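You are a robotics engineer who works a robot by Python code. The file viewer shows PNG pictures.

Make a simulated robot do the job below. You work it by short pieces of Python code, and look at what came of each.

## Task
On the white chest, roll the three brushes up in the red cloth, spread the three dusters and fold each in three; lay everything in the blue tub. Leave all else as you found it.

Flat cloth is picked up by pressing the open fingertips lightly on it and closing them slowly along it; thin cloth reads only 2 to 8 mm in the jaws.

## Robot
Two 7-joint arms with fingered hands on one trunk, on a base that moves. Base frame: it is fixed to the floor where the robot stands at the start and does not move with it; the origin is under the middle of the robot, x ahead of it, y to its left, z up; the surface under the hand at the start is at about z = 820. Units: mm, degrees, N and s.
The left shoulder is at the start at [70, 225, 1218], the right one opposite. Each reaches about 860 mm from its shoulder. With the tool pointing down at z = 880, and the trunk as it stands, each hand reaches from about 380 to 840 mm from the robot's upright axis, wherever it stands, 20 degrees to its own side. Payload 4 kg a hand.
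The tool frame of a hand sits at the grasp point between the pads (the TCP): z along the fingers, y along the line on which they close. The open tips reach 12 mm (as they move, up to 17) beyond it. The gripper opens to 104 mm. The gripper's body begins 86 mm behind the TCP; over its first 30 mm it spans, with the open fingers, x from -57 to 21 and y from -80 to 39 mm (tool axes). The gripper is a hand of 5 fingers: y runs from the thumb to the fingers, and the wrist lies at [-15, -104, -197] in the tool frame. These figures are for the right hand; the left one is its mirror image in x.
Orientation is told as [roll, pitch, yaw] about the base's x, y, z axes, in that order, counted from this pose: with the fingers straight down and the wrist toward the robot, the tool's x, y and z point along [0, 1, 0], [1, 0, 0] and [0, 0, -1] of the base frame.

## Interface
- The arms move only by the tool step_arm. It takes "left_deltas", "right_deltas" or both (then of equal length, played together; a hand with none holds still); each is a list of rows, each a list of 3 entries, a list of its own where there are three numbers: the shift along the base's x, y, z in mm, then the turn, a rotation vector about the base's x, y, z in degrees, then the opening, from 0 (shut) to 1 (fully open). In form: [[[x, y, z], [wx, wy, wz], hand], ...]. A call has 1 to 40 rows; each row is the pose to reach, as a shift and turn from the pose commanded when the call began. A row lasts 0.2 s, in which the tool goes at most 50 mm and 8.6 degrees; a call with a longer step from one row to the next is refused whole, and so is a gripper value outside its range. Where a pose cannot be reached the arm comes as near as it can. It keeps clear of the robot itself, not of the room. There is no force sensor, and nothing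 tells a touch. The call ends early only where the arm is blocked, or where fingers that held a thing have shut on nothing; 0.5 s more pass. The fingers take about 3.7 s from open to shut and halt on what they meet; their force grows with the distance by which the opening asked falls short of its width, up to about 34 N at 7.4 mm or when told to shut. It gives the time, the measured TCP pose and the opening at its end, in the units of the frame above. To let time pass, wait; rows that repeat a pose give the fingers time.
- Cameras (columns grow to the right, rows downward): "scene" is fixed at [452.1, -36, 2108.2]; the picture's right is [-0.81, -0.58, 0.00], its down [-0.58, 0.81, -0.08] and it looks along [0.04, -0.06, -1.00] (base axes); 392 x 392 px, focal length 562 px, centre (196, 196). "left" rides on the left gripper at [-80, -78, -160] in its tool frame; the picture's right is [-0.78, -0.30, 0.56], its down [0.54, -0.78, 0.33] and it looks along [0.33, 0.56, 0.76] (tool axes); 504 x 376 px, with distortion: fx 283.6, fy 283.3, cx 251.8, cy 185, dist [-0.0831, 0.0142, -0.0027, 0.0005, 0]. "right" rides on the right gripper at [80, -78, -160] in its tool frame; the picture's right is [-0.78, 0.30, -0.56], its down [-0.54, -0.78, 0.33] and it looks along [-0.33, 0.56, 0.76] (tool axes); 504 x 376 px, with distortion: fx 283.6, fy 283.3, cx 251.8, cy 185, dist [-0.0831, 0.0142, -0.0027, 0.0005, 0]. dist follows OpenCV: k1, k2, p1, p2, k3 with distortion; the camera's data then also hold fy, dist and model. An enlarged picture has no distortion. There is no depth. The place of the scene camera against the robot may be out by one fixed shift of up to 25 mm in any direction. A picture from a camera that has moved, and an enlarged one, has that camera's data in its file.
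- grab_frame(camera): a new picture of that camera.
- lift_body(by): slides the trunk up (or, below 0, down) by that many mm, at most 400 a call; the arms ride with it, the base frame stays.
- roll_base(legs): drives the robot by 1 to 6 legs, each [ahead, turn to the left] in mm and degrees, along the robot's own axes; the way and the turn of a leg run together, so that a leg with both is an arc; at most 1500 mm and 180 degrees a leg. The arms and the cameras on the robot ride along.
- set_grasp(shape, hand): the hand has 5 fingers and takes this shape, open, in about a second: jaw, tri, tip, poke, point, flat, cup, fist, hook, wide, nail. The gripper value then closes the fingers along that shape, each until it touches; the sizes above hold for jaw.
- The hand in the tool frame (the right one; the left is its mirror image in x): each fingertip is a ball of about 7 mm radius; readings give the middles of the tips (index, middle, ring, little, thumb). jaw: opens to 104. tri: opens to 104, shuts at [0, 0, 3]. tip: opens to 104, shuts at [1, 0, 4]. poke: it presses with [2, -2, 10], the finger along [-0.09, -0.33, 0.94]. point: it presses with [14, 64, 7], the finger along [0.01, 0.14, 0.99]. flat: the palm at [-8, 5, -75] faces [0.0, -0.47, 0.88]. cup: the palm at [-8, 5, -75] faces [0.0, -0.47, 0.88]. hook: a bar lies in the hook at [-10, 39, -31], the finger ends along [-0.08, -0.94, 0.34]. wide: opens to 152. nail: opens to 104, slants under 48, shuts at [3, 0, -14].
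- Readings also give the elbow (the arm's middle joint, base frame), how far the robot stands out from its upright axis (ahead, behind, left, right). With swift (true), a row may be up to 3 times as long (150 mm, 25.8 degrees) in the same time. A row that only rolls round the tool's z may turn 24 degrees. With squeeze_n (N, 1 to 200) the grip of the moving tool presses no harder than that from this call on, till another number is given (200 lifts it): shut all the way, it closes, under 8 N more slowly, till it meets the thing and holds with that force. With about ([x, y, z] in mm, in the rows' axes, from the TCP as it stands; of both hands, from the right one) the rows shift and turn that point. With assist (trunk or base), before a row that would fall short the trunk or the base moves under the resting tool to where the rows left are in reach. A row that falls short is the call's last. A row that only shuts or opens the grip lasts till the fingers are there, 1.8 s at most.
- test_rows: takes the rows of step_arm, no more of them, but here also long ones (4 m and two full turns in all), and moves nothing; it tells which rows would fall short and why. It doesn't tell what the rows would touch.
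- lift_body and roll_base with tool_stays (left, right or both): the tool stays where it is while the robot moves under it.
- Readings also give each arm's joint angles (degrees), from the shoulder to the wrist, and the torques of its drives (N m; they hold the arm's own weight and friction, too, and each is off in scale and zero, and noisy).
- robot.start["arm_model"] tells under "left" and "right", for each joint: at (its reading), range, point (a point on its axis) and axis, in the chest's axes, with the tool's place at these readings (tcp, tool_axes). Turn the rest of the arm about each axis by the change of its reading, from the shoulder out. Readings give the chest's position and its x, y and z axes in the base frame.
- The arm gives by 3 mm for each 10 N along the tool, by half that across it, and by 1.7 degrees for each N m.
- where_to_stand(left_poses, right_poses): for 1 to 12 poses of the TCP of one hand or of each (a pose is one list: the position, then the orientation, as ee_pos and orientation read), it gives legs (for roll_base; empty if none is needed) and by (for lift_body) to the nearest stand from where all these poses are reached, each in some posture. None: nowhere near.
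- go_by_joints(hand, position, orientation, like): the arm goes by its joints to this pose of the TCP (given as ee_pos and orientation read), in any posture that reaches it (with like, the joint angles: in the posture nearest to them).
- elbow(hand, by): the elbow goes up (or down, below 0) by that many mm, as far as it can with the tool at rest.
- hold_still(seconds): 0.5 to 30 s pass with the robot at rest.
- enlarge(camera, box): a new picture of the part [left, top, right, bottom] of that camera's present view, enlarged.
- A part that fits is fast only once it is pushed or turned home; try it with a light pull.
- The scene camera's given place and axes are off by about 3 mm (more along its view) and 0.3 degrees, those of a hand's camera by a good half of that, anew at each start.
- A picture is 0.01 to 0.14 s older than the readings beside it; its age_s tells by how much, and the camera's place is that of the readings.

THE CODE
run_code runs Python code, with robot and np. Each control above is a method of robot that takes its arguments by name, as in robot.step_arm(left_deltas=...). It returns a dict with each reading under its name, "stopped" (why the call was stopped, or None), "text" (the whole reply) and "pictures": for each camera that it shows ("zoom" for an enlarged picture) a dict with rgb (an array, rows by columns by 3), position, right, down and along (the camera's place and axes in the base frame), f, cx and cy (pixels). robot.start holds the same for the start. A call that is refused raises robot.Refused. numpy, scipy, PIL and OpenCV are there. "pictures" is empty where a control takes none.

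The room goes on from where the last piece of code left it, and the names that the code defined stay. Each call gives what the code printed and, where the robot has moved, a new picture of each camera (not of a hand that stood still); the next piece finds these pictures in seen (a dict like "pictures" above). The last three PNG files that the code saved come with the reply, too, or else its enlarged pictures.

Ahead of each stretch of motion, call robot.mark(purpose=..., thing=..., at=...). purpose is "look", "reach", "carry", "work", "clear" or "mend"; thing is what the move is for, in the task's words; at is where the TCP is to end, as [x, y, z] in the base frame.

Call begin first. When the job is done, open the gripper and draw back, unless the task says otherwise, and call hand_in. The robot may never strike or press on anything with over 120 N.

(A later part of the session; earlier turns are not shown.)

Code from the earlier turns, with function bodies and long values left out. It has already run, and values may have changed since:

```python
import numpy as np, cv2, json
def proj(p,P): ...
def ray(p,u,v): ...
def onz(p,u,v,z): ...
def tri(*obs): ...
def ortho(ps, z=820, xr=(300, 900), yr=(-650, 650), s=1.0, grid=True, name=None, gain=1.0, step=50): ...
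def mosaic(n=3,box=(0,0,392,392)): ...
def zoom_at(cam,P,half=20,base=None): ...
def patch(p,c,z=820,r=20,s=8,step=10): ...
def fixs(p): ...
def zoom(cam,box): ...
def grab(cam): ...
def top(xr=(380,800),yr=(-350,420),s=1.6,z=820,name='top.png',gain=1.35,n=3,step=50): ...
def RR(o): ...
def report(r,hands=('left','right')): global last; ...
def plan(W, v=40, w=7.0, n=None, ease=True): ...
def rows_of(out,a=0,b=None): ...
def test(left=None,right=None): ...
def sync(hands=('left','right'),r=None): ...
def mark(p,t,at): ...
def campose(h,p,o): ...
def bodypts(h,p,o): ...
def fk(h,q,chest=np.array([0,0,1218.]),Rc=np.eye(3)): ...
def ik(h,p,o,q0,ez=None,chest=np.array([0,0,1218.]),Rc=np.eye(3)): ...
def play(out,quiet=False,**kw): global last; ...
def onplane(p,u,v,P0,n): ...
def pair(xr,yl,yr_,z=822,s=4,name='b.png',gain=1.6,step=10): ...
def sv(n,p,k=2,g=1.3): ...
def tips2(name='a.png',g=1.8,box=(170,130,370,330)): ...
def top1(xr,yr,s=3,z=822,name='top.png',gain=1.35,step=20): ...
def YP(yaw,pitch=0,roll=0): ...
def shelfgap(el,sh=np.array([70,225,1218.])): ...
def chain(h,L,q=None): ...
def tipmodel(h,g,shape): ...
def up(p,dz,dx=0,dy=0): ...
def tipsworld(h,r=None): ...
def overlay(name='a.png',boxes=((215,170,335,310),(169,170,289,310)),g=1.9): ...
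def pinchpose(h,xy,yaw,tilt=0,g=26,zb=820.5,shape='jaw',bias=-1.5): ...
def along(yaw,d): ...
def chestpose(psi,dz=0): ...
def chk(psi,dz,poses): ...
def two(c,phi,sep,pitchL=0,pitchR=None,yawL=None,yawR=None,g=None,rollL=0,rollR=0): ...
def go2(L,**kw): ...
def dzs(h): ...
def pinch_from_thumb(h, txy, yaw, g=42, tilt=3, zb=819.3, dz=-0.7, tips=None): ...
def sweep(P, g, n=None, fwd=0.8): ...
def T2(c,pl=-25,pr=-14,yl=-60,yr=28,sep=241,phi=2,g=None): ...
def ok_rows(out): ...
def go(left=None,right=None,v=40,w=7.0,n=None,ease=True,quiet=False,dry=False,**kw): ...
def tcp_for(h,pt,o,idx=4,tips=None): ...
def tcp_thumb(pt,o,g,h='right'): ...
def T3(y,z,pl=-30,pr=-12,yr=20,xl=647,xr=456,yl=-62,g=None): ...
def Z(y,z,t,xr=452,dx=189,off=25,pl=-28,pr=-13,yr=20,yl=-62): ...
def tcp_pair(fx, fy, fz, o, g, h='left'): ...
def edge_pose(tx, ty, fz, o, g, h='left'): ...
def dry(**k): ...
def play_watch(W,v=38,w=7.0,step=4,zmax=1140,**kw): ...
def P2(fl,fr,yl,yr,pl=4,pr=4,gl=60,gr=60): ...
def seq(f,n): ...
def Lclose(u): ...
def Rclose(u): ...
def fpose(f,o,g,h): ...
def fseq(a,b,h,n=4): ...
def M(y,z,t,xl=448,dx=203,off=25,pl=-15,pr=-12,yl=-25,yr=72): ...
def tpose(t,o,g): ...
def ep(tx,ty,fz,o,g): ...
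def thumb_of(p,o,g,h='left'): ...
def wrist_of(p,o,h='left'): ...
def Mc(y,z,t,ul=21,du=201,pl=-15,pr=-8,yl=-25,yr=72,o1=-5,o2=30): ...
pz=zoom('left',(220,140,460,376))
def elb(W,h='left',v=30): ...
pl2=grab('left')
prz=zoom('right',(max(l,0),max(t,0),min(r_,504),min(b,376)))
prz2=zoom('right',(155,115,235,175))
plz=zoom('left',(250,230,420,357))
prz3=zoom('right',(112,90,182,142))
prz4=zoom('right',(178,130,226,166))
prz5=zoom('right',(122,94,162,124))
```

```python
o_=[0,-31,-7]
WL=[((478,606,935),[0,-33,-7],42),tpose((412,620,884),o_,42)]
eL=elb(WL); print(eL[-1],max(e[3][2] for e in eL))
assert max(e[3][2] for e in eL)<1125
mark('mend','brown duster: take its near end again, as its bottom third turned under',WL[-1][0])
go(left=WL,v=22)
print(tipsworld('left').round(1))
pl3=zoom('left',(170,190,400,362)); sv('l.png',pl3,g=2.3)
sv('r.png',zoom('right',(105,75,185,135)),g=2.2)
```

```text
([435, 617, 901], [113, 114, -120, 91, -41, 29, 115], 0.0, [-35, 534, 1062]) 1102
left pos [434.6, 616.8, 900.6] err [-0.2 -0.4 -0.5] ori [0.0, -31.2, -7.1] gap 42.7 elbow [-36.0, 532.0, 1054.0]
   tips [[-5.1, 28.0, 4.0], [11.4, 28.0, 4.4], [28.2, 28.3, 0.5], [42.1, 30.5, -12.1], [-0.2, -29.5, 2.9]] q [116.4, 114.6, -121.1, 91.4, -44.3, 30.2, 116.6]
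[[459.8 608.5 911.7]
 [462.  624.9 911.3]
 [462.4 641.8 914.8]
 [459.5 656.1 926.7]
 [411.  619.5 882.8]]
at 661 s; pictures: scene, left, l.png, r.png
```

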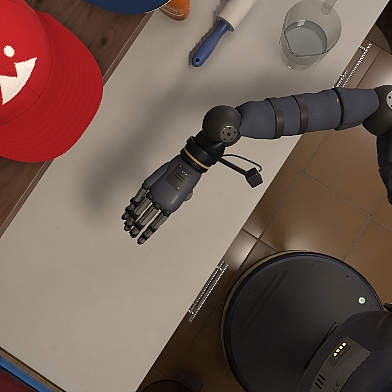

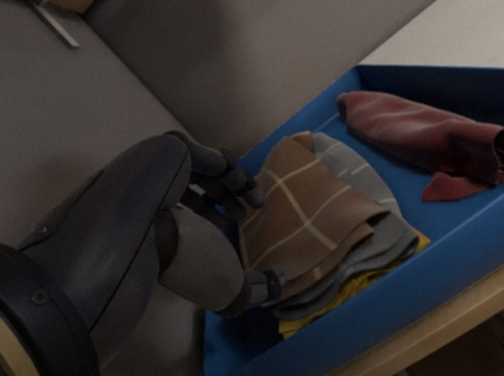

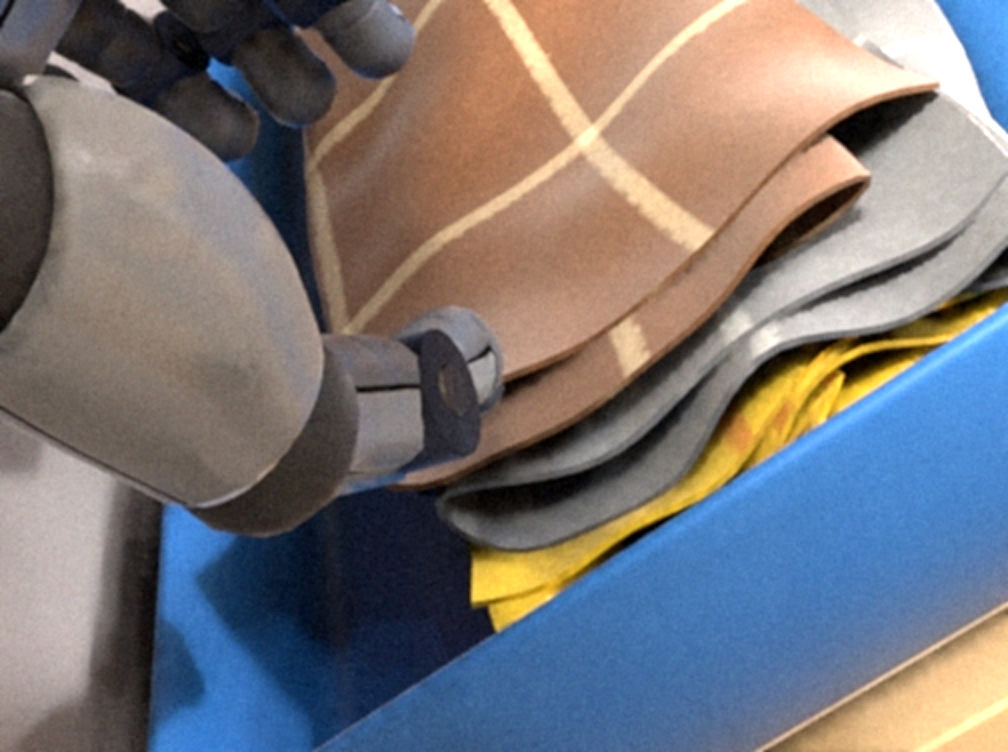

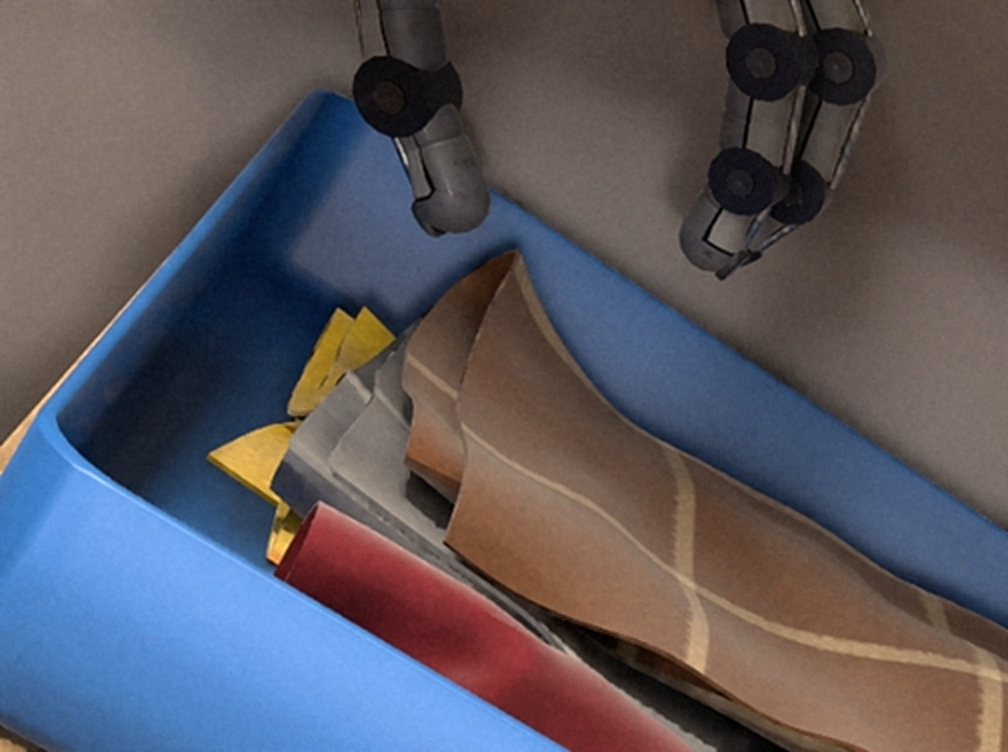

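```python
print('grey loop end',tri((pl3,440/2,503/2),(pz,362/2,694/2)))
print('grey top at stripe',tri((pl3,738/2,333/2),(pz,568/2,588/2)))
print('brown mid stripe',tri((pl3,637/2,372/2),(pz,497/2,614/2)))
print('brown bottom edge',onz(pl3,775/2,262/2,846))
print('brown corner in pl3',proj(pl3,np.array([[428.4,654,873.2]]))*2)
for uv in [(560,425),(500,455),(440,482),(400,489)]:
    print(uv,[np.round(onz(pl3,uv[0]/2,uv[1]/2,z)) for z in (855,865)])
Wy=[tpose((412,652,874),[0,-35,-7],42),tpose((417,653,861),[0,-39,-7],40),tpose((430,652,857),[0,-43,-7],34),tpose((437,650,856),[0,-45,-7],26)]
e=elb(Wy,v=10); print(e[-1],max(x[3][2] for x in e)); go(left=Wy,v=10,dry=True)
```

```text
grey loop end (array([420.32435972, 644.45965778, 852.33900469]), [0.2, 0.2])
grey top at stripe (array([421.17128918, 584.81913456, 848.64368389]), [0.1, 0.1])
brown mid stripe (array([421.16338799, 602.3531808 , 853.1199802 ]), [0.2, 0.2])
brown bottom edge [432.79359815 574.16879796 846.        ]
brown corner in pl3 [[318.38469813 429.80736193]]
(560, 425) [array([418., 617., 855.]), array([408., 613., 865.])]
(500, 455) [array([420., 629., 855.]), array([410., 624., 865.])]
(440, 482) [array([422., 642., 855.]), array([412., 636., 865.])]
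(400, 489) [array([425., 650., 855.]), array([415., 644., 865.])]
([449, 648, 872], [146, 123, -140, 77, -33, 39, 92], 0.0, [-12, 510, 972]) 1051
ok
at 661 s; pictures: scene
```

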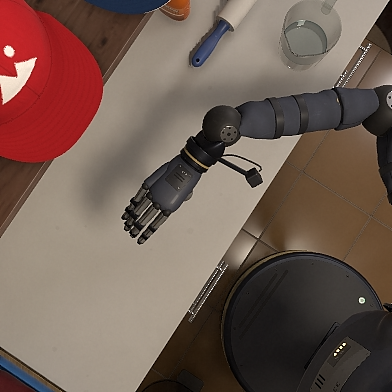

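```python
o1=[0,-8,-7]
Wx=[tpose((428,582,880),[0,-16,-7],32),tpose((431,565,864),o1,28),tpose((432,564,850.5),o1,28)]
e=elb(Wx,v=14); print(e[-1],max(x[3][2] for x in e))
assert max(x[3][2] for x in e)<1120
mark('mend','brown duster: pinch the free corner of its top layer',Wx[-1][0])
go(left=Wx[:2],v=14)
print(tipsworld('left').round(1))
pl4=zoom('left',(190,160,370,295)); sv('l.png',pl4,g=2.3)
sv('r.png',zoom('right',(115,85,175,130)),g=2.2)
```

```text
([453, 561, 856], [93, 101, -107, 97, -78, 33, 160], 0.0, [25, 553, 1110]) 1110
left pos [451.6, 563.2, 870.2] err [-0.1  0.7  0.4] ori [0.1, -8.0, -7.0] gap 27.0 elbow [22.0, 552.0, 1116.0]
   tips [[-5.9, 20.9, 3.7], [11.2, 21.2, 4.7], [27.3, 22.5, -0.1], [42.8, 24.1, -11.5], [0.2, -20.6, 3.0]] q [86.9, 101.4, -99.1, 97.5, -77.1, 34.2, 160.5]
[[471.9 554.8 869.4]
 [474.4 571.7 868.5]
 [477.  587.6 873.5]
 [478.9 602.9 885. ]
 [431.8 565.8 864.4]]
at 662 s; pictures: scene, left, l.png, r.png
```

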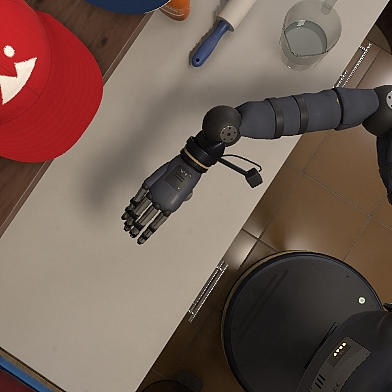

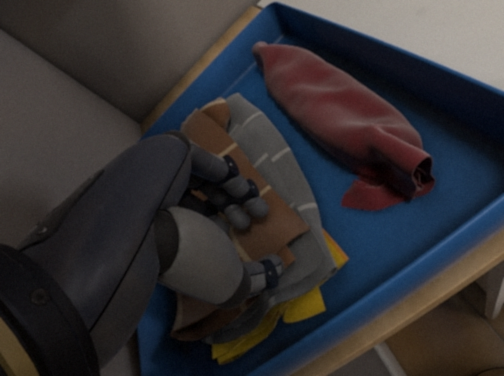

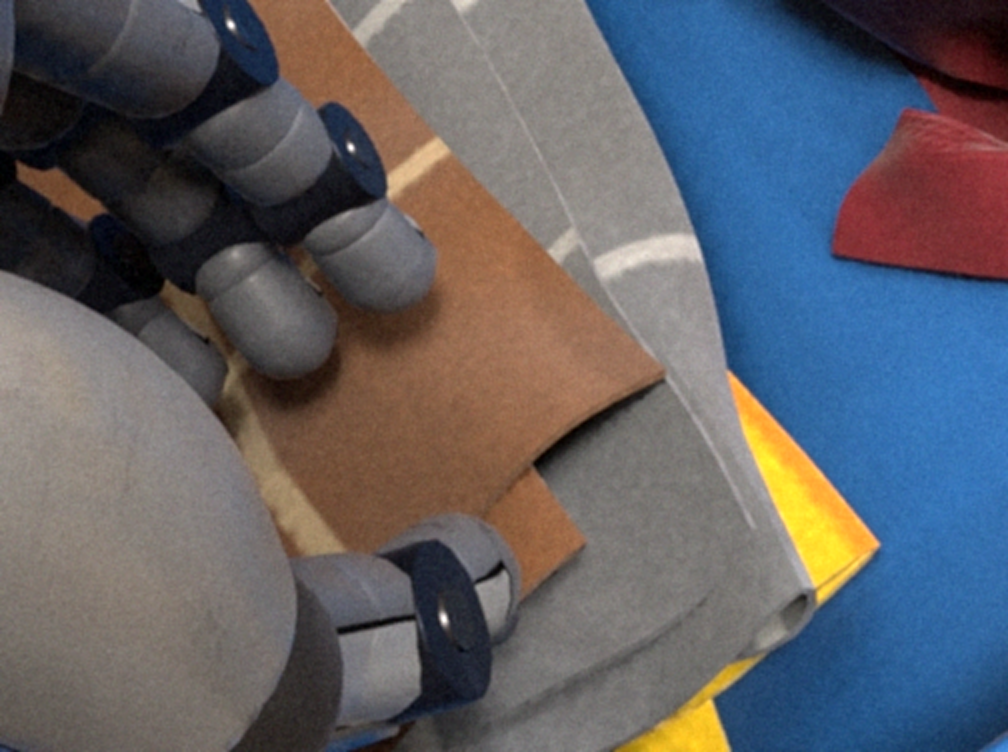

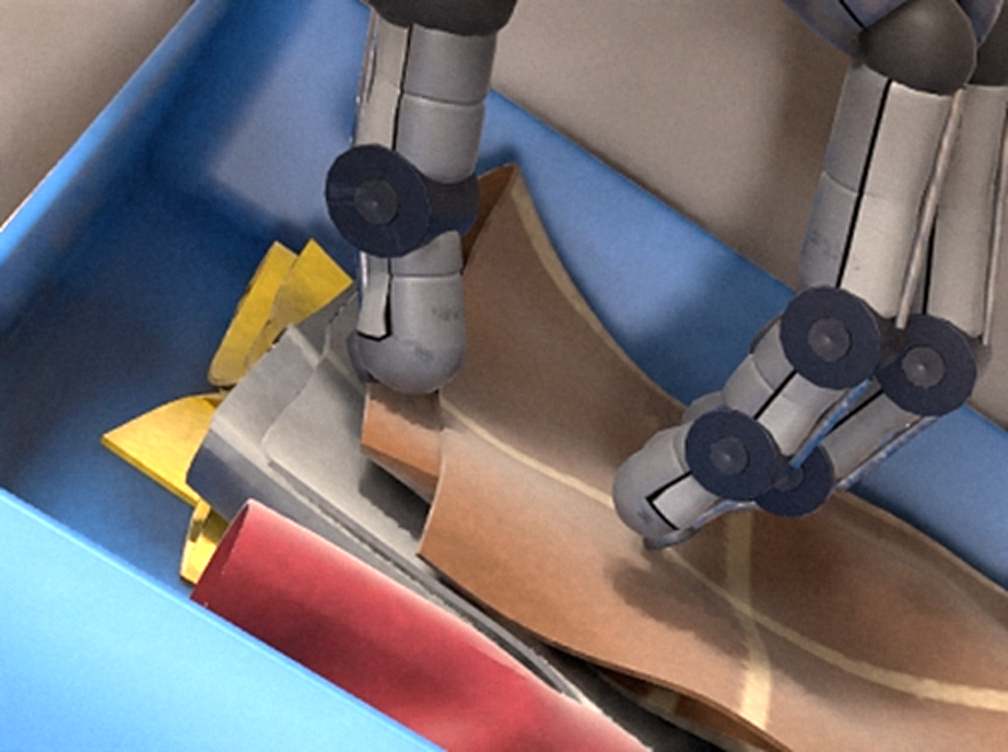

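```python
go(left=[tpose((432,563,850),[0,-7,-7],28)],v=7)
print(tipsworld('left').round(1))
sv('r0.png',zoom('right',(120,90,168,126)),g=2.2)
Wc=seq(lambda u: tpose((432+1*u,563,850),[0,-7-11*u,-7],28-20*u),5)
go(left=Wc,n=8,ease=False,squeeze_n=14)
print(tipsworld('left').round(1))
pl4=zoom('left',(190,160,370,295)); sv('l.png',pl4,g=2.3)
sv('r.png',zoom('right',(120,90,168,126)),g=2.2)
```

```text
left pos [452.4, 560.8, 855.3] err [-0.4  0.4 -0.1] ori [0.1, -7.3, -7.1] gap 27.2 elbow [28.0, 553.0, 1117.0]
   tips [[-5.9, 20.9, 3.7], [11.2, 21.2, 4.7], [27.3, 22.5, -0.1], [42.8, 24.1, -11.5], [-0.1, -21.9, 3.4]] q [85.5, 100.3, -100.3, 97.0, -77.3, 32.2, 160.7]
[[472.7 552.3 854.3]
 [475.2 569.2 853.4]
 [477.9 585.1 858.3]
 [479.9 600.5 869.8]
 [431.3 563.3 849.1]]
left pos [442.9, 561.8, 856.1] err [-0.1  0.  -0.1] ori [0.1, -18.0, -7.0] gap 6.7 elbow [-6.0, 547.0, 1107.0]
   tips [[-6.2, 10.0, 4.3], [10.7, 8.6, 3.2], [27.3, 5.9, 0.2], [41.6, 8.3, -12.1], [-1.2, -3.6, 0.1]] q [89.8, 106.3, -107.9, 100.3, -62.8, 20.6, 143.7]
[[452.9 554.3 855.1]
 [453.3 571.3 855.7]
 [451.8 588.2 857.8]
 [452.1 602.6 870.2]
 [439.4 561.  854.9]]
at 666 s; pictures: scene, left, r0.png, l.png, r.png
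```

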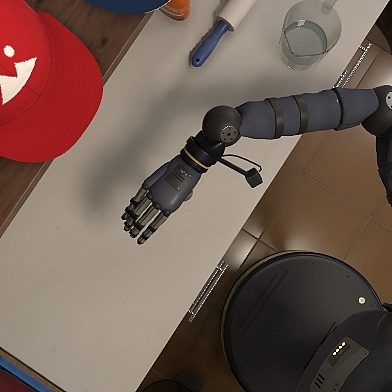

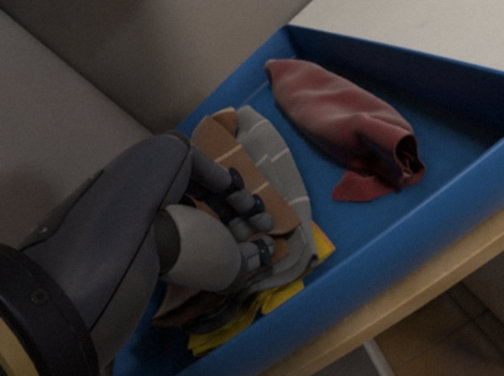

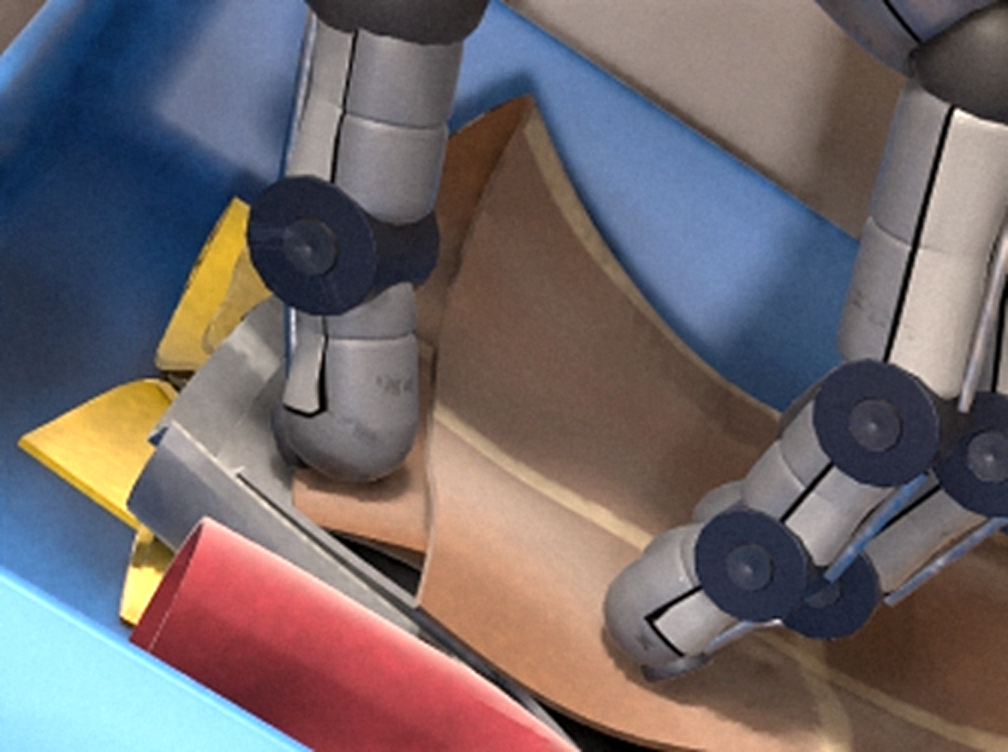

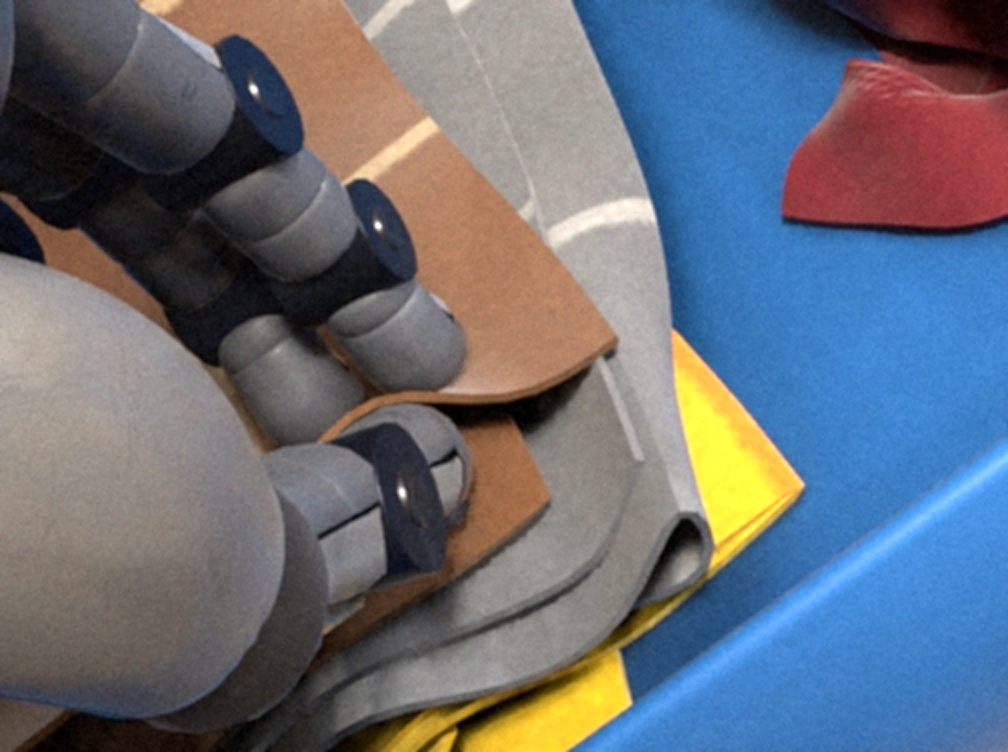

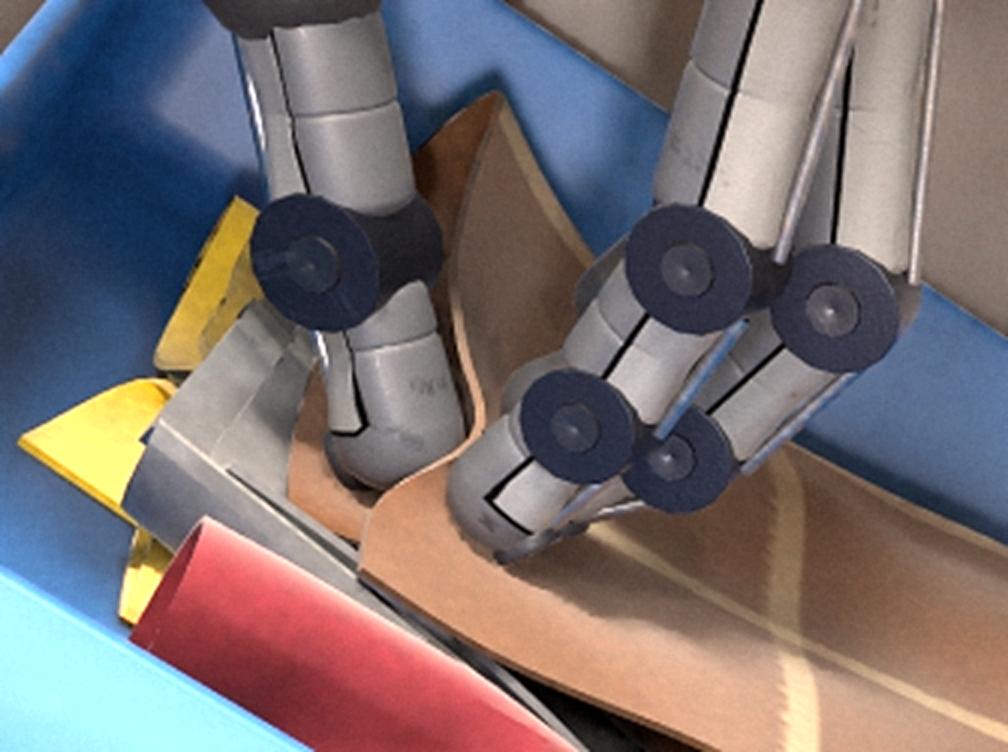

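```python
Wd=[tpose((439,562,852),[0,-28,-7],20),tpose((441,562,851.5),[0,-19,-7],26),tpose((441,562,851),[0,-8,-7],26)]
go(left=Wd,n=7,squeeze_n=14)
print(tipsworld('left').round(1))
sv('r0.png',zoom('right',(120,90,168,126)),g=2.2)
Wc=seq(lambda u: tpose((441-2*u,562,851-1*u),[0,-8-14*u,-7],26-26*u),5)
go(left=Wc,n=9,ease=False,squeeze_n=16)
print(tipsworld('left').round(1))
pl4=zoom('left',(190,160,370,295)); sv('l.png',pl4,g=2.3)
sv('r.png',zoom('right',(120,90,168,126)),g=2.2)
```

```text
left pos [460.4, 559.6, 856.2] err [-0.4  0.  -0.4] ori [-0.2, -7.9, -7.0] gap 26.6 elbow [35.0, 554.0, 1118.0]
   tips [[-5.7, 20.3, 3.2], [10.8, 20.5, 3.7], [28.0, 19.8, -0.1], [41.8, 22.5, -12.2], [0.1, -20.4, 2.7]] q [79.5, 99.3, -94.6, 96.3, -75.5, 31.3, 160.5]
[[480.1 551.4 855.8]
 [482.4 567.8 855.3]
 [483.3 585.  858.9]
 [486.  598.6 871.2]
 [440.7 562.1 850.7]]
left pos [445.1, 561.0, 854.5] err [ 0.2 -0.3 -0.9] ori [0.0, -21.8, -7.0] gap 6.5 elbow [-12.0, 545.0, 1100.0]
   tips [[-5.4, 8.5, 2.8], [11.3, 9.0, 1.8], [28.8, 7.3, -0.3], [42.9, 9.3, -13.1], [-0.5, -1.5, 0.0]] q [96.4, 107.4, -115.4, 100.1, -54.6, 17.2, 133.5]
[[453.3 554.6 855.1]
 [455.4 571.1 856.2]
 [455.2 588.8 857.5]
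 [454.1 603.1 870.1]
 [443.7 560.7 853.9]]
at 670 s; pictures: scene, left, r0.png, l.png, r.png
```

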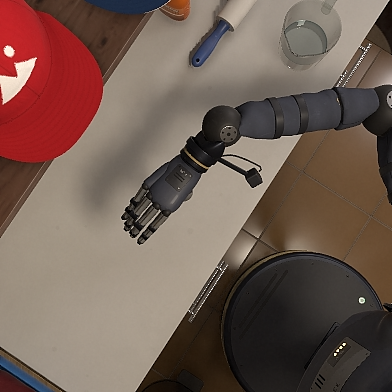

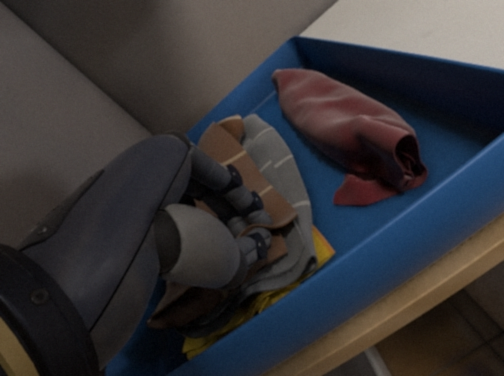

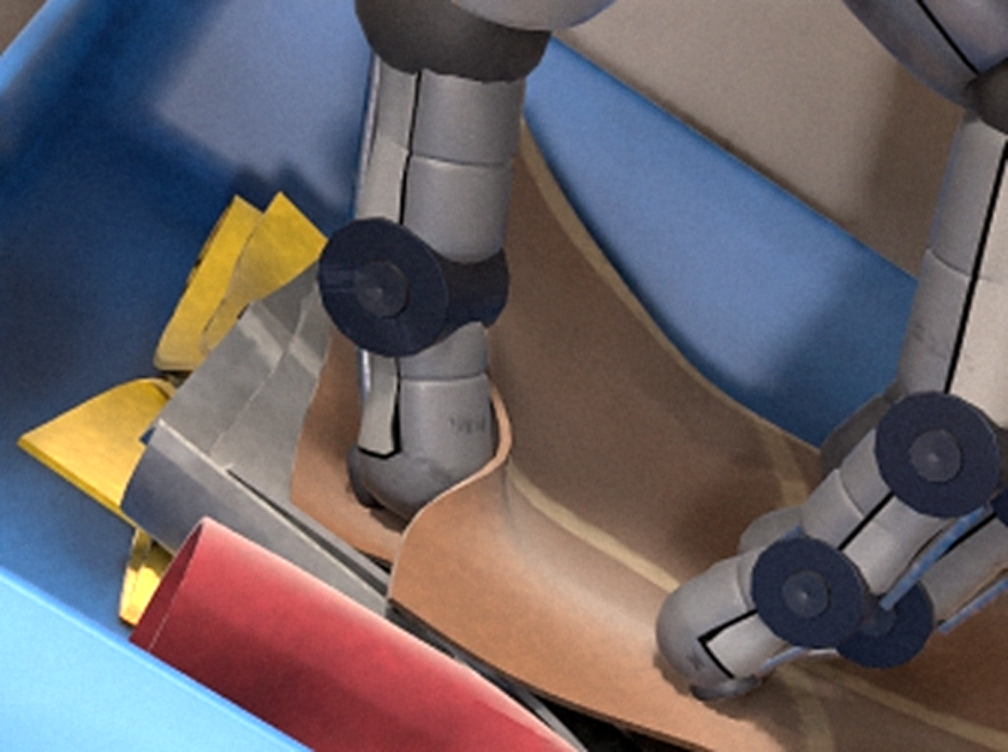

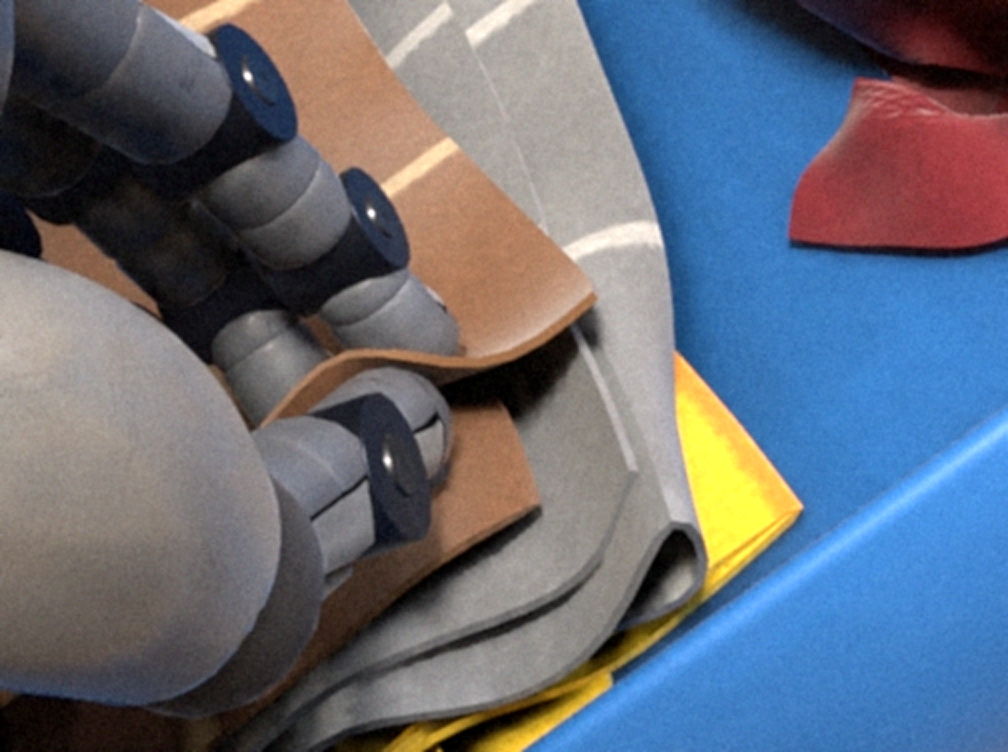

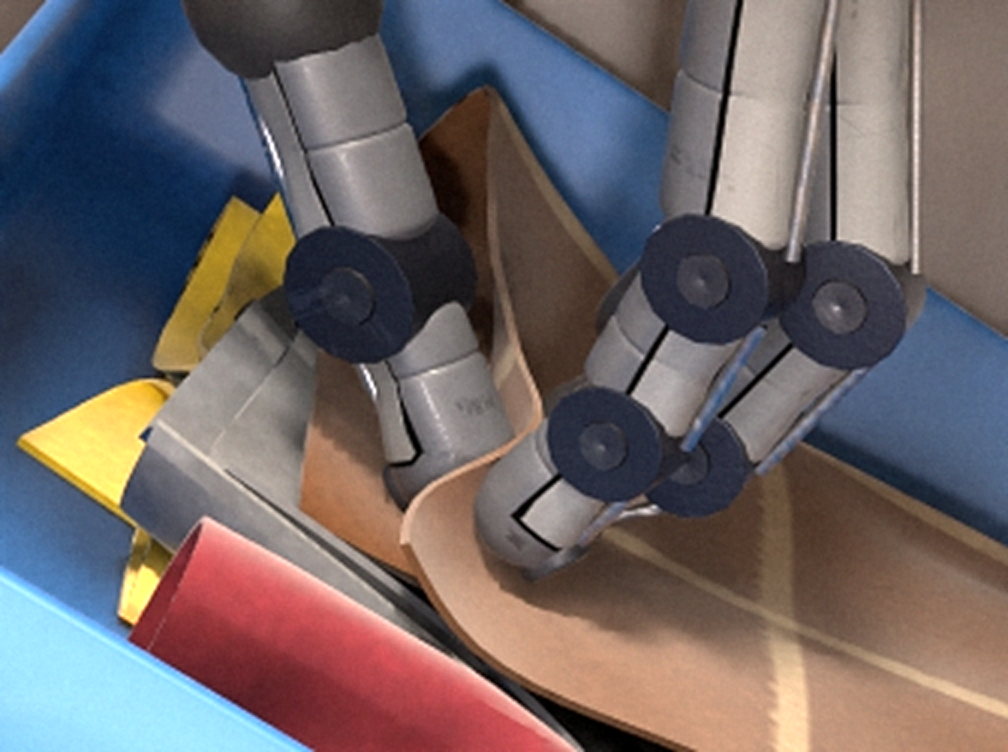

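```python
cands={
'a':[((462,558,900),[0,-17,-7],None),((520,540,965),[0,-20,-7],None),((570,500,1030),[0,-42,-6],None),((590,430,1105),[0,-68,-5],None),((580,300,1125),[0,-72,-8],None),((560,150,1150),[0,-72,-15],None)],
'b':[((462,558,900),[0,-17,-7],None),((530,555,960),[0,-17,-7],None),((600,545,1010),[0,-30,-6],None),((620,500,1100),[0,-62,-5],None),((600,330,1125),[0,-72,-8],None),((560,150,1150),[0,-72,-15],None)],
'c':[((462,558,900),[0,-17,-3],None),((520,540,965),[0,-20,5],None),((570,500,1030),[0,-42,10],None),((590,430,1105),[0,-68,10],None),((580,300,1125),[0,-72,5],None),((560,150,1150),[0,-72,-10],None)],
}
for k,W in cands.items():
    e=elb(W,v=28); print(k,max(x[3][2] for x in e))
    for x in e[::3]+[e[-1]]: print('  ',x)
```

```text
a 1175
   ([449, 561, 869], [93, 107, -110, 100, -60, 19, 140], 0.0, [-8, 546, 1108])
   ([491, 551, 935], [90, 101, -96, 99, -76, 31, 162], 0.0, [24, 553, 1116])
   ([544, 526, 992], [92, 97, -93, 99, -81, 24, 169], 0.0, [49, 555, 1116])
   ([578, 485, 1052], [24, 102, -36, 106, -62, -10, 160], 0.0, [62, 551, 1175])
   ([590, 427, 1106], [23, 95, -32, 114, -57, -30, 147], 0.0, [79, 555, 1139])
   ([585, 350, 1119], [27, 85, -31, 123, -40, -33, 120], 0.0, [103, 553, 1092])
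   ([577, 268, 1130], [38, 73, -37, 130, -28, -40, 98], 0.0, [147, 538, 1044])
   ([566, 189, 1143], [48, 62, -44, 134, -19, -47, 84], 0.0, [203, 510, 1015])
   ([560, 150, 1150], [52, 56, -48, 135, -17, -52, 78], 0.0, [234, 489, 1005])
b 1129
   ([449, 560, 869], [92, 107, -110, 101, -60, 19, 141], 0.0, [-8, 546, 1108])
   ([495, 556, 934], [91, 100, -95, 97, -75, 33, 161], 0.0, [33, 554, 1116])
   ([567, 552, 983], [93, 90, -92, 88, -76, 32, 164], 0.0, [87, 555, 1118])
   ([609, 537, 1036], [93, 89, -92, 89, -71, 16, 161], 0.0, [96, 555, 1119])
   ([620, 505, 1096], [92, 90, -94, 97, -80, -8, 170], 0.1, [89, 555, 1117])
   ([615, 441, 1113], [91, 89, -95, 107, -57, -20, 145], 0.0, [94, 555, 1117])
   ([603, 350, 1122], [91, 85, -96, 119, -44, -35, 129], 0.0, [120, 552, 1116])
   ([589, 269, 1134], [92, 78, -97, 127, -35, -45, 117], 0.0, [158, 544, 1119])
   ([571, 190, 1145], [94, 69, -97, 133, -27, -55, 109], 0.0, [208, 525, 1125])
   ([560, 150, 1150], [95, 63, -97, 135, -24, -60, 105], 0.0, [237, 510, 1129])
c 1336
   ([449, 561, 869], [91, 107, -108, 101, -62, 18, 144], 0.0, [-8, 546, 1111])
   ([491, 551, 935], [14, 113, -42, 104, -64, 5, 172], 0.1, [56, 534, 1235])
   ([544, 526, 992], [-9, 129, -28, 108, -42, -18, 170], 0.0, [119, 489, 1312])
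   ([578, 485, 1052], [-14, 131, -22, 116, -32, -45, 162], 0.0, [139, 477, 1320])
   ([590, 427, 1106], [-21, 128, -10, 121, -32, -69, 154], 0.0, [162, 486, 1300])
   ([585, 350, 1119], [-27, 133, 0, 128, -26, -78, 149], 0.0, [190, 467, 1309])
   ([577, 268, 1130], [-33, 139, 11, 133, -22, -84, 146], 0.0, [222, 439, 1320])
   ([566, 189, 1143], [-35, 145, 19, 136, -19, -85, 146], 0.0, [241, 409, 1333])
   ([560, 150, 1150], [-36, 147, 25, 136, -17, -85, 144], 0.0, [251, 398, 1334])
at 670 s; pictures: none, as the robot has not moved
```

```python
cands={}
for yw in (-16,-22):
  for p1,p2,p3 in [(-22,-22,-36),(-24,-28,-44)]:
    cands[(yw,p1,p2,p3)]=[((462,558,900),[0,p1,(yw-7)/2],None),((530,555,960),[0,p2,yw],None),((600,545,1010),[0,p3,yw],None),((620,490,1100),[0,-64,yw],None),((600,330,1125),[0,-72,yw],None),((560,150,1150),[0,-72,yw],None)]
for k,W in cands.items():
    e=elb(W,v=28); print(k,'max elbow',max(x[3][2] for x in e),'max q7',max(x[1][6] for x in e))
    for x in e[::4]+[e[-1]]: print('  ',x)
```

```text
(-16, -22, -22, -36) max elbow 1129 max q7 138
   ([449, 560, 869], [97, 108, -113, 100, -55, 20, 134], 0.0, [-11, 545, 1101])
   ([518, 556, 951], [100, 96, -103, 89, -56, 35, 138], 0.0, [53, 555, 1111])
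   ([602, 543, 1016], [98, 87, -101, 80, -29, 26, 116], 0.0, [106, 554, 1120])
   ([620, 486, 1102], [90, 88, -94, 90, 49, 21, 42], 0.0, [100, 554, 1116])
   ([608, 380, 1119], [88, 87, -93, 109, 104, 22, -17], 0.0, [106, 554, 1116])
   ([589, 269, 1134], [91, 80, -96, 124, 137, 36, -54], 0.0, [147, 547, 1117])
   ([564, 163, 1148], [94, 66, -97, 134, 154, 56, -72], 0.0, [223, 518, 1128])
   ([560, 150, 1150], [95, 64, -97, 135, 155, 59, -74], 0.0, [234, 512, 1129])
(-16, -24, -28, -44) max elbow 1152 max q7 133
   ([448, 560, 869], [98, 108, -114, 100, -54, 20, 133], 0.0, [-13, 545, 1099])
   ([517, 556, 950], [104, 99, -109, 90, -47, 31, 129], 0.0, [41, 554, 1104])
   ([602, 544, 1015], [104, 88, -111, 81, -1, 24, 90], 0.0, [99, 554, 1118])
   ([620, 484, 1102], [100, 88, -105, 91, 51, 21, 40], 0.0, [100, 554, 1118])
   ([608, 378, 1119], [99, 87, -104, 110, 105, 23, -17], 0.0, [107, 554, 1119])
   ([589, 268, 1134], [101, 80, -107, 124, 136, 38, -52], 0.0, [148, 546, 1128])
   ([564, 163, 1148], [104, 65, -107, 134, 153, 58, -68], 0.0, [223, 516, 1149])
   ([560, 150, 1150], [104, 63, -107, 135, 154, 60, -69], 0.0, [235, 510, 1152])
(-22, -22, -22, -36) max elbow 1129 max q7 132
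   ([449, 560, 869], [98, 108, -114, 99, -54, 21, 132], 0.0, [-11, 545, 1099])
   ([518, 556, 951], [104, 95, -106, 84, -48, 41, 128], 0.0, [62, 556, 1110])
   ([602, 543, 1016], [100, 85, -104, 73, -20, 35, 107], 0.0, [120, 552, 1122])
   ([620, 486, 1102], [91, 86, -95, 84, 34, 28, 58], 0.0, [111, 553, 1117])
   ([608, 380, 1119], [87, 87, -92, 105, 78, 22, 10], 0.0, [108, 553, 1115])
   ([589, 269, 1134], [90, 81, -94, 121, 125, 29, -40], 0.0, [140, 548, 1116])
   ([564, 163, 1148], [95, 69, -97, 132, 149, 46, -66], 0.0, [207, 526, 1127])
   ([560, 150, 1150], [95, 67, -97, 133, 151, 49, -67], 0.0, [217, 521, 1129])
(-22, -24, -28, -44) max elbow 1147 max q7 131
   ([448, 560, 869], [99, 108, -115, 99, -53, 21, 131], 0.0, [-12, 545, 1097])
   ([517, 556, 950], [108, 97, -113, 85, -40, 37, 119], 0.0, [52, 555, 1104])
   ([602, 544, 1015], [104, 86, -112, 74, 1, 34, 87], 0.0, [114, 553, 1121])
   ([620, 484, 1102], [100, 86, -105, 85, 36, 29, 56], 0.0, [111, 553, 1120])
   ([608, 378, 1119], [96, 87, -102, 105, 80, 22, 9], 0.0, [109, 553, 1118])
   ([589, 268, 1134], [98, 81, -104, 121, 124, 30, -38], 0.0, [141, 548, 1124])
   ([564, 163, 1148], [103, 68, -106, 132, 148, 48, -62], 0.0, [207, 525, 1143])
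   ([560, 150, 1150], [103, 66, -106, 133, 150, 50, -64], 0.0, [218, 519, 1147])
at 670 s; pictures: none, as the robot has not moved
```

```python
W=[((460,559,900),[0,-21,-9],None),((528,555,962),[0,-20,-11],None),((598,540,1015),[0,-30,-11],None)]
e=elb(W,v=22); print('max elbow',max(x[3][2] for x in e),'max q7',max(x[1][6] for x in e),e[-1])
assert max(x[3][2] for x in e)<1125
mark('mend','lift the brown duster off the stack to fold it afresh',W[-1][0])
go(left=W,v=[14,22,22])
sv('l.png',grab('left'),g=2.0)
sv('r.png',zoom('right',(95,50,275,185)),g=2.0)
```

```text
max elbow 1121 max q7 152 ([598, 540, 1015], [96, 87, -94, 84, -62, 29, 150], 0.0, [107, 554, 1121])
left pos [597.4, 540.5, 1014.6] err [-0.6  0.5 -0.4] ori [-0.1, -29.8, -10.9] gap 5.6 elbow [107.0, 554.0, 1119.0]
   tips [[-5.7, 9.5, 2.2], [11.8, 8.4, 3.0], [28.1, 4.9, 0.0], [42.2, 7.1, -12.4], [-0.5, -1.5, 0.0]] q [90.4, 86.7, -87.5, 83.7, -62.9, 29.5, 150.1]
at 674 s; pictures: scene, left, l.png, r.png
```

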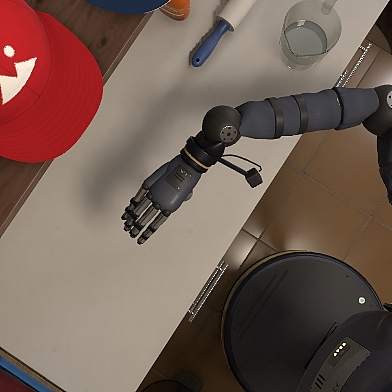

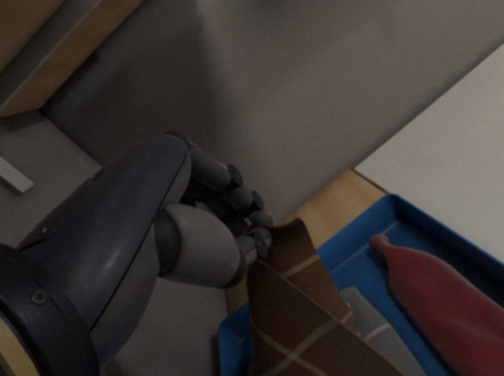

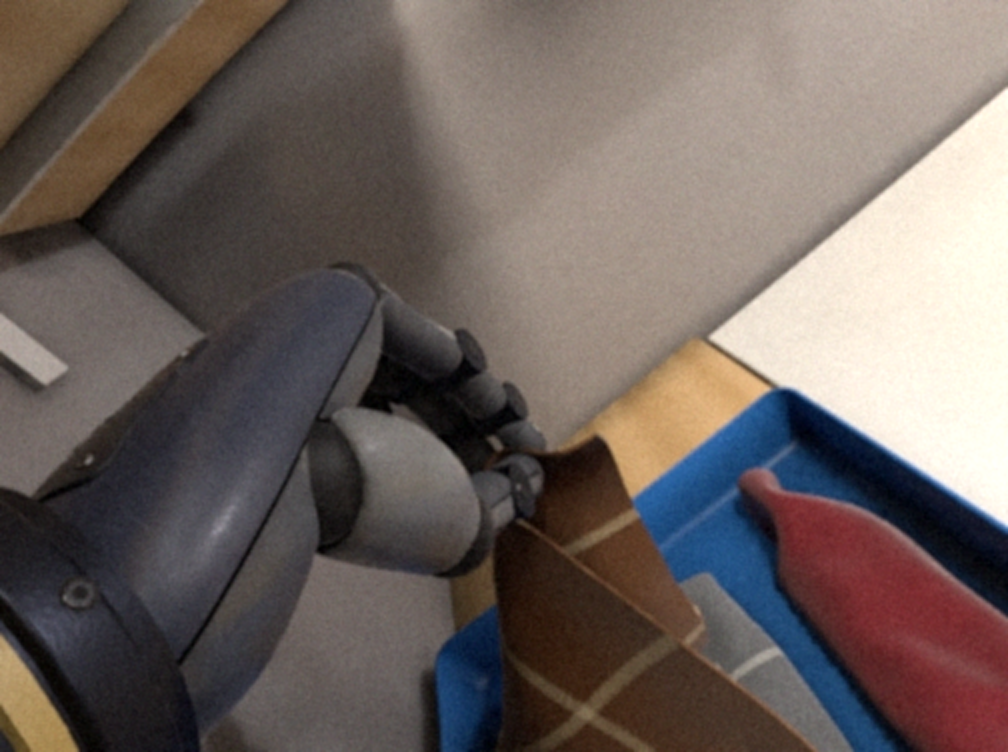

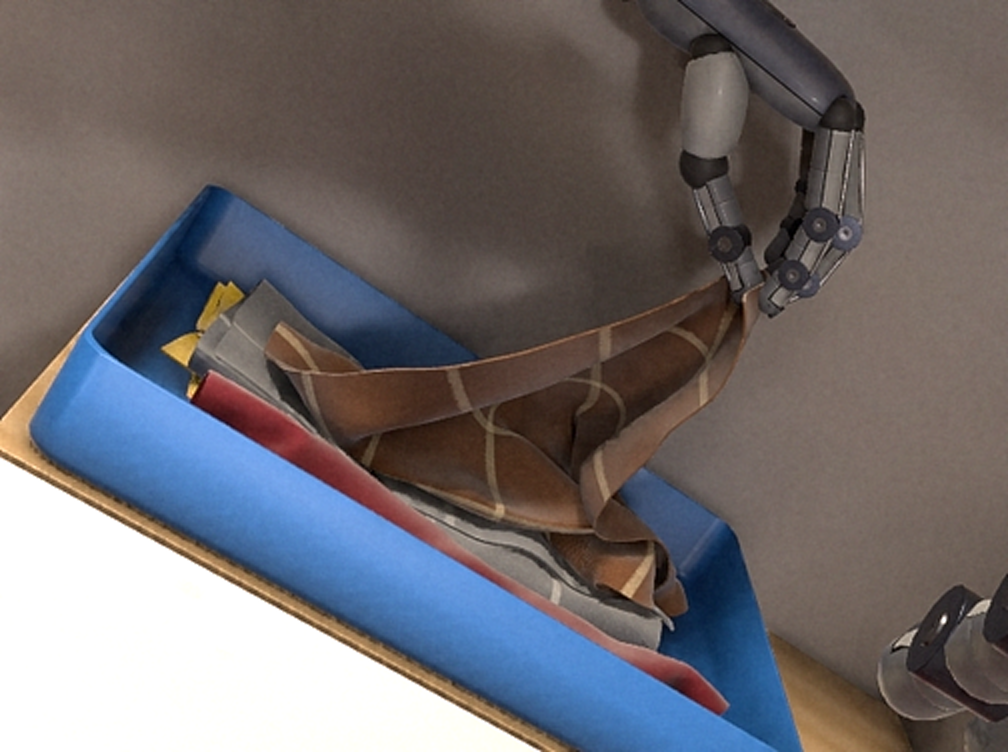

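```python
r=robot.elbow(hand='left',by=-70); report(r,['left']); sync(['left'],r)
W=[((612,500,1095),[0,-58,-8],None),((600,390,1132),[0,-71,-8],None),((588,290,1148),[0,-72,-9],None),((575,200,1195),[0,-72,-11],None),((565,140,1195),[0,-72,-12],None)]
e=elb(W,v=22); print('max elbow',max(x[3][2] for x in e),'max q7',max(x[1][6] for x in e))
for x in e[::3]+[e[-1]]: print('  ',x)
sv('l.png',zoom('left',(210,190,330,280)),g=2.3)
```

```text
left pos [597.8, 539.8, 1014.8] err [-0.2 -0.2 -0.2] ori [-0.1, -29.8, -10.9] gap 5.6 elbow [107.0, 554.0, 1116.0]
   tips [[-5.7, 9.5, 2.2], [11.8, 8.4, 3.0], [28.1, 4.9, 0.0], [42.2, 7.1, -12.4], [-0.5, -1.5, 0.0]] q [90.6, 86.7, -87.1, 83.8, -63.7, 29.9, 150.9]
max elbow 1277 max q7 149
   ([601, 537, 1027], [90, 88, -87, 85, -61, 26, 149], 0.0, [103, 554, 1119])
   ([611, 509, 1086], [96, 91, -96, 94, -5, 5, 95], 0.2, [85, 555, 1118])
   ([609, 460, 1114], [100, 91, -101, 104, 112, 13, -23], 0.0, [83, 555, 1116])
   ([600, 393, 1131], [99, 89, -102, 114, 128, 27, -41], 0.0, [96, 555, 1118])
   ([593, 329, 1141], [100, 84, -103, 122, 141, 36, -56], 0.0, [121, 552, 1122])
   ([585, 269, 1158], [102, 78, -103, 128, 151, 45, -66], 0.0, [156, 544, 1132])
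   ([577, 213, 1193], [107, 70, -101, 132, 163, 52, -75], 0.0, [195, 529, 1152])
   ([567, 151, 1195], [139, 50, -138, 134, 164, 69, -53], 1.5, [228, 468, 1277])
   ([565, 140, 1195], [133, 51, -131, 134, 164, 70, -58], 3.5, [240, 471, 1259])
at 677 s; pictures: scene, l.png
```

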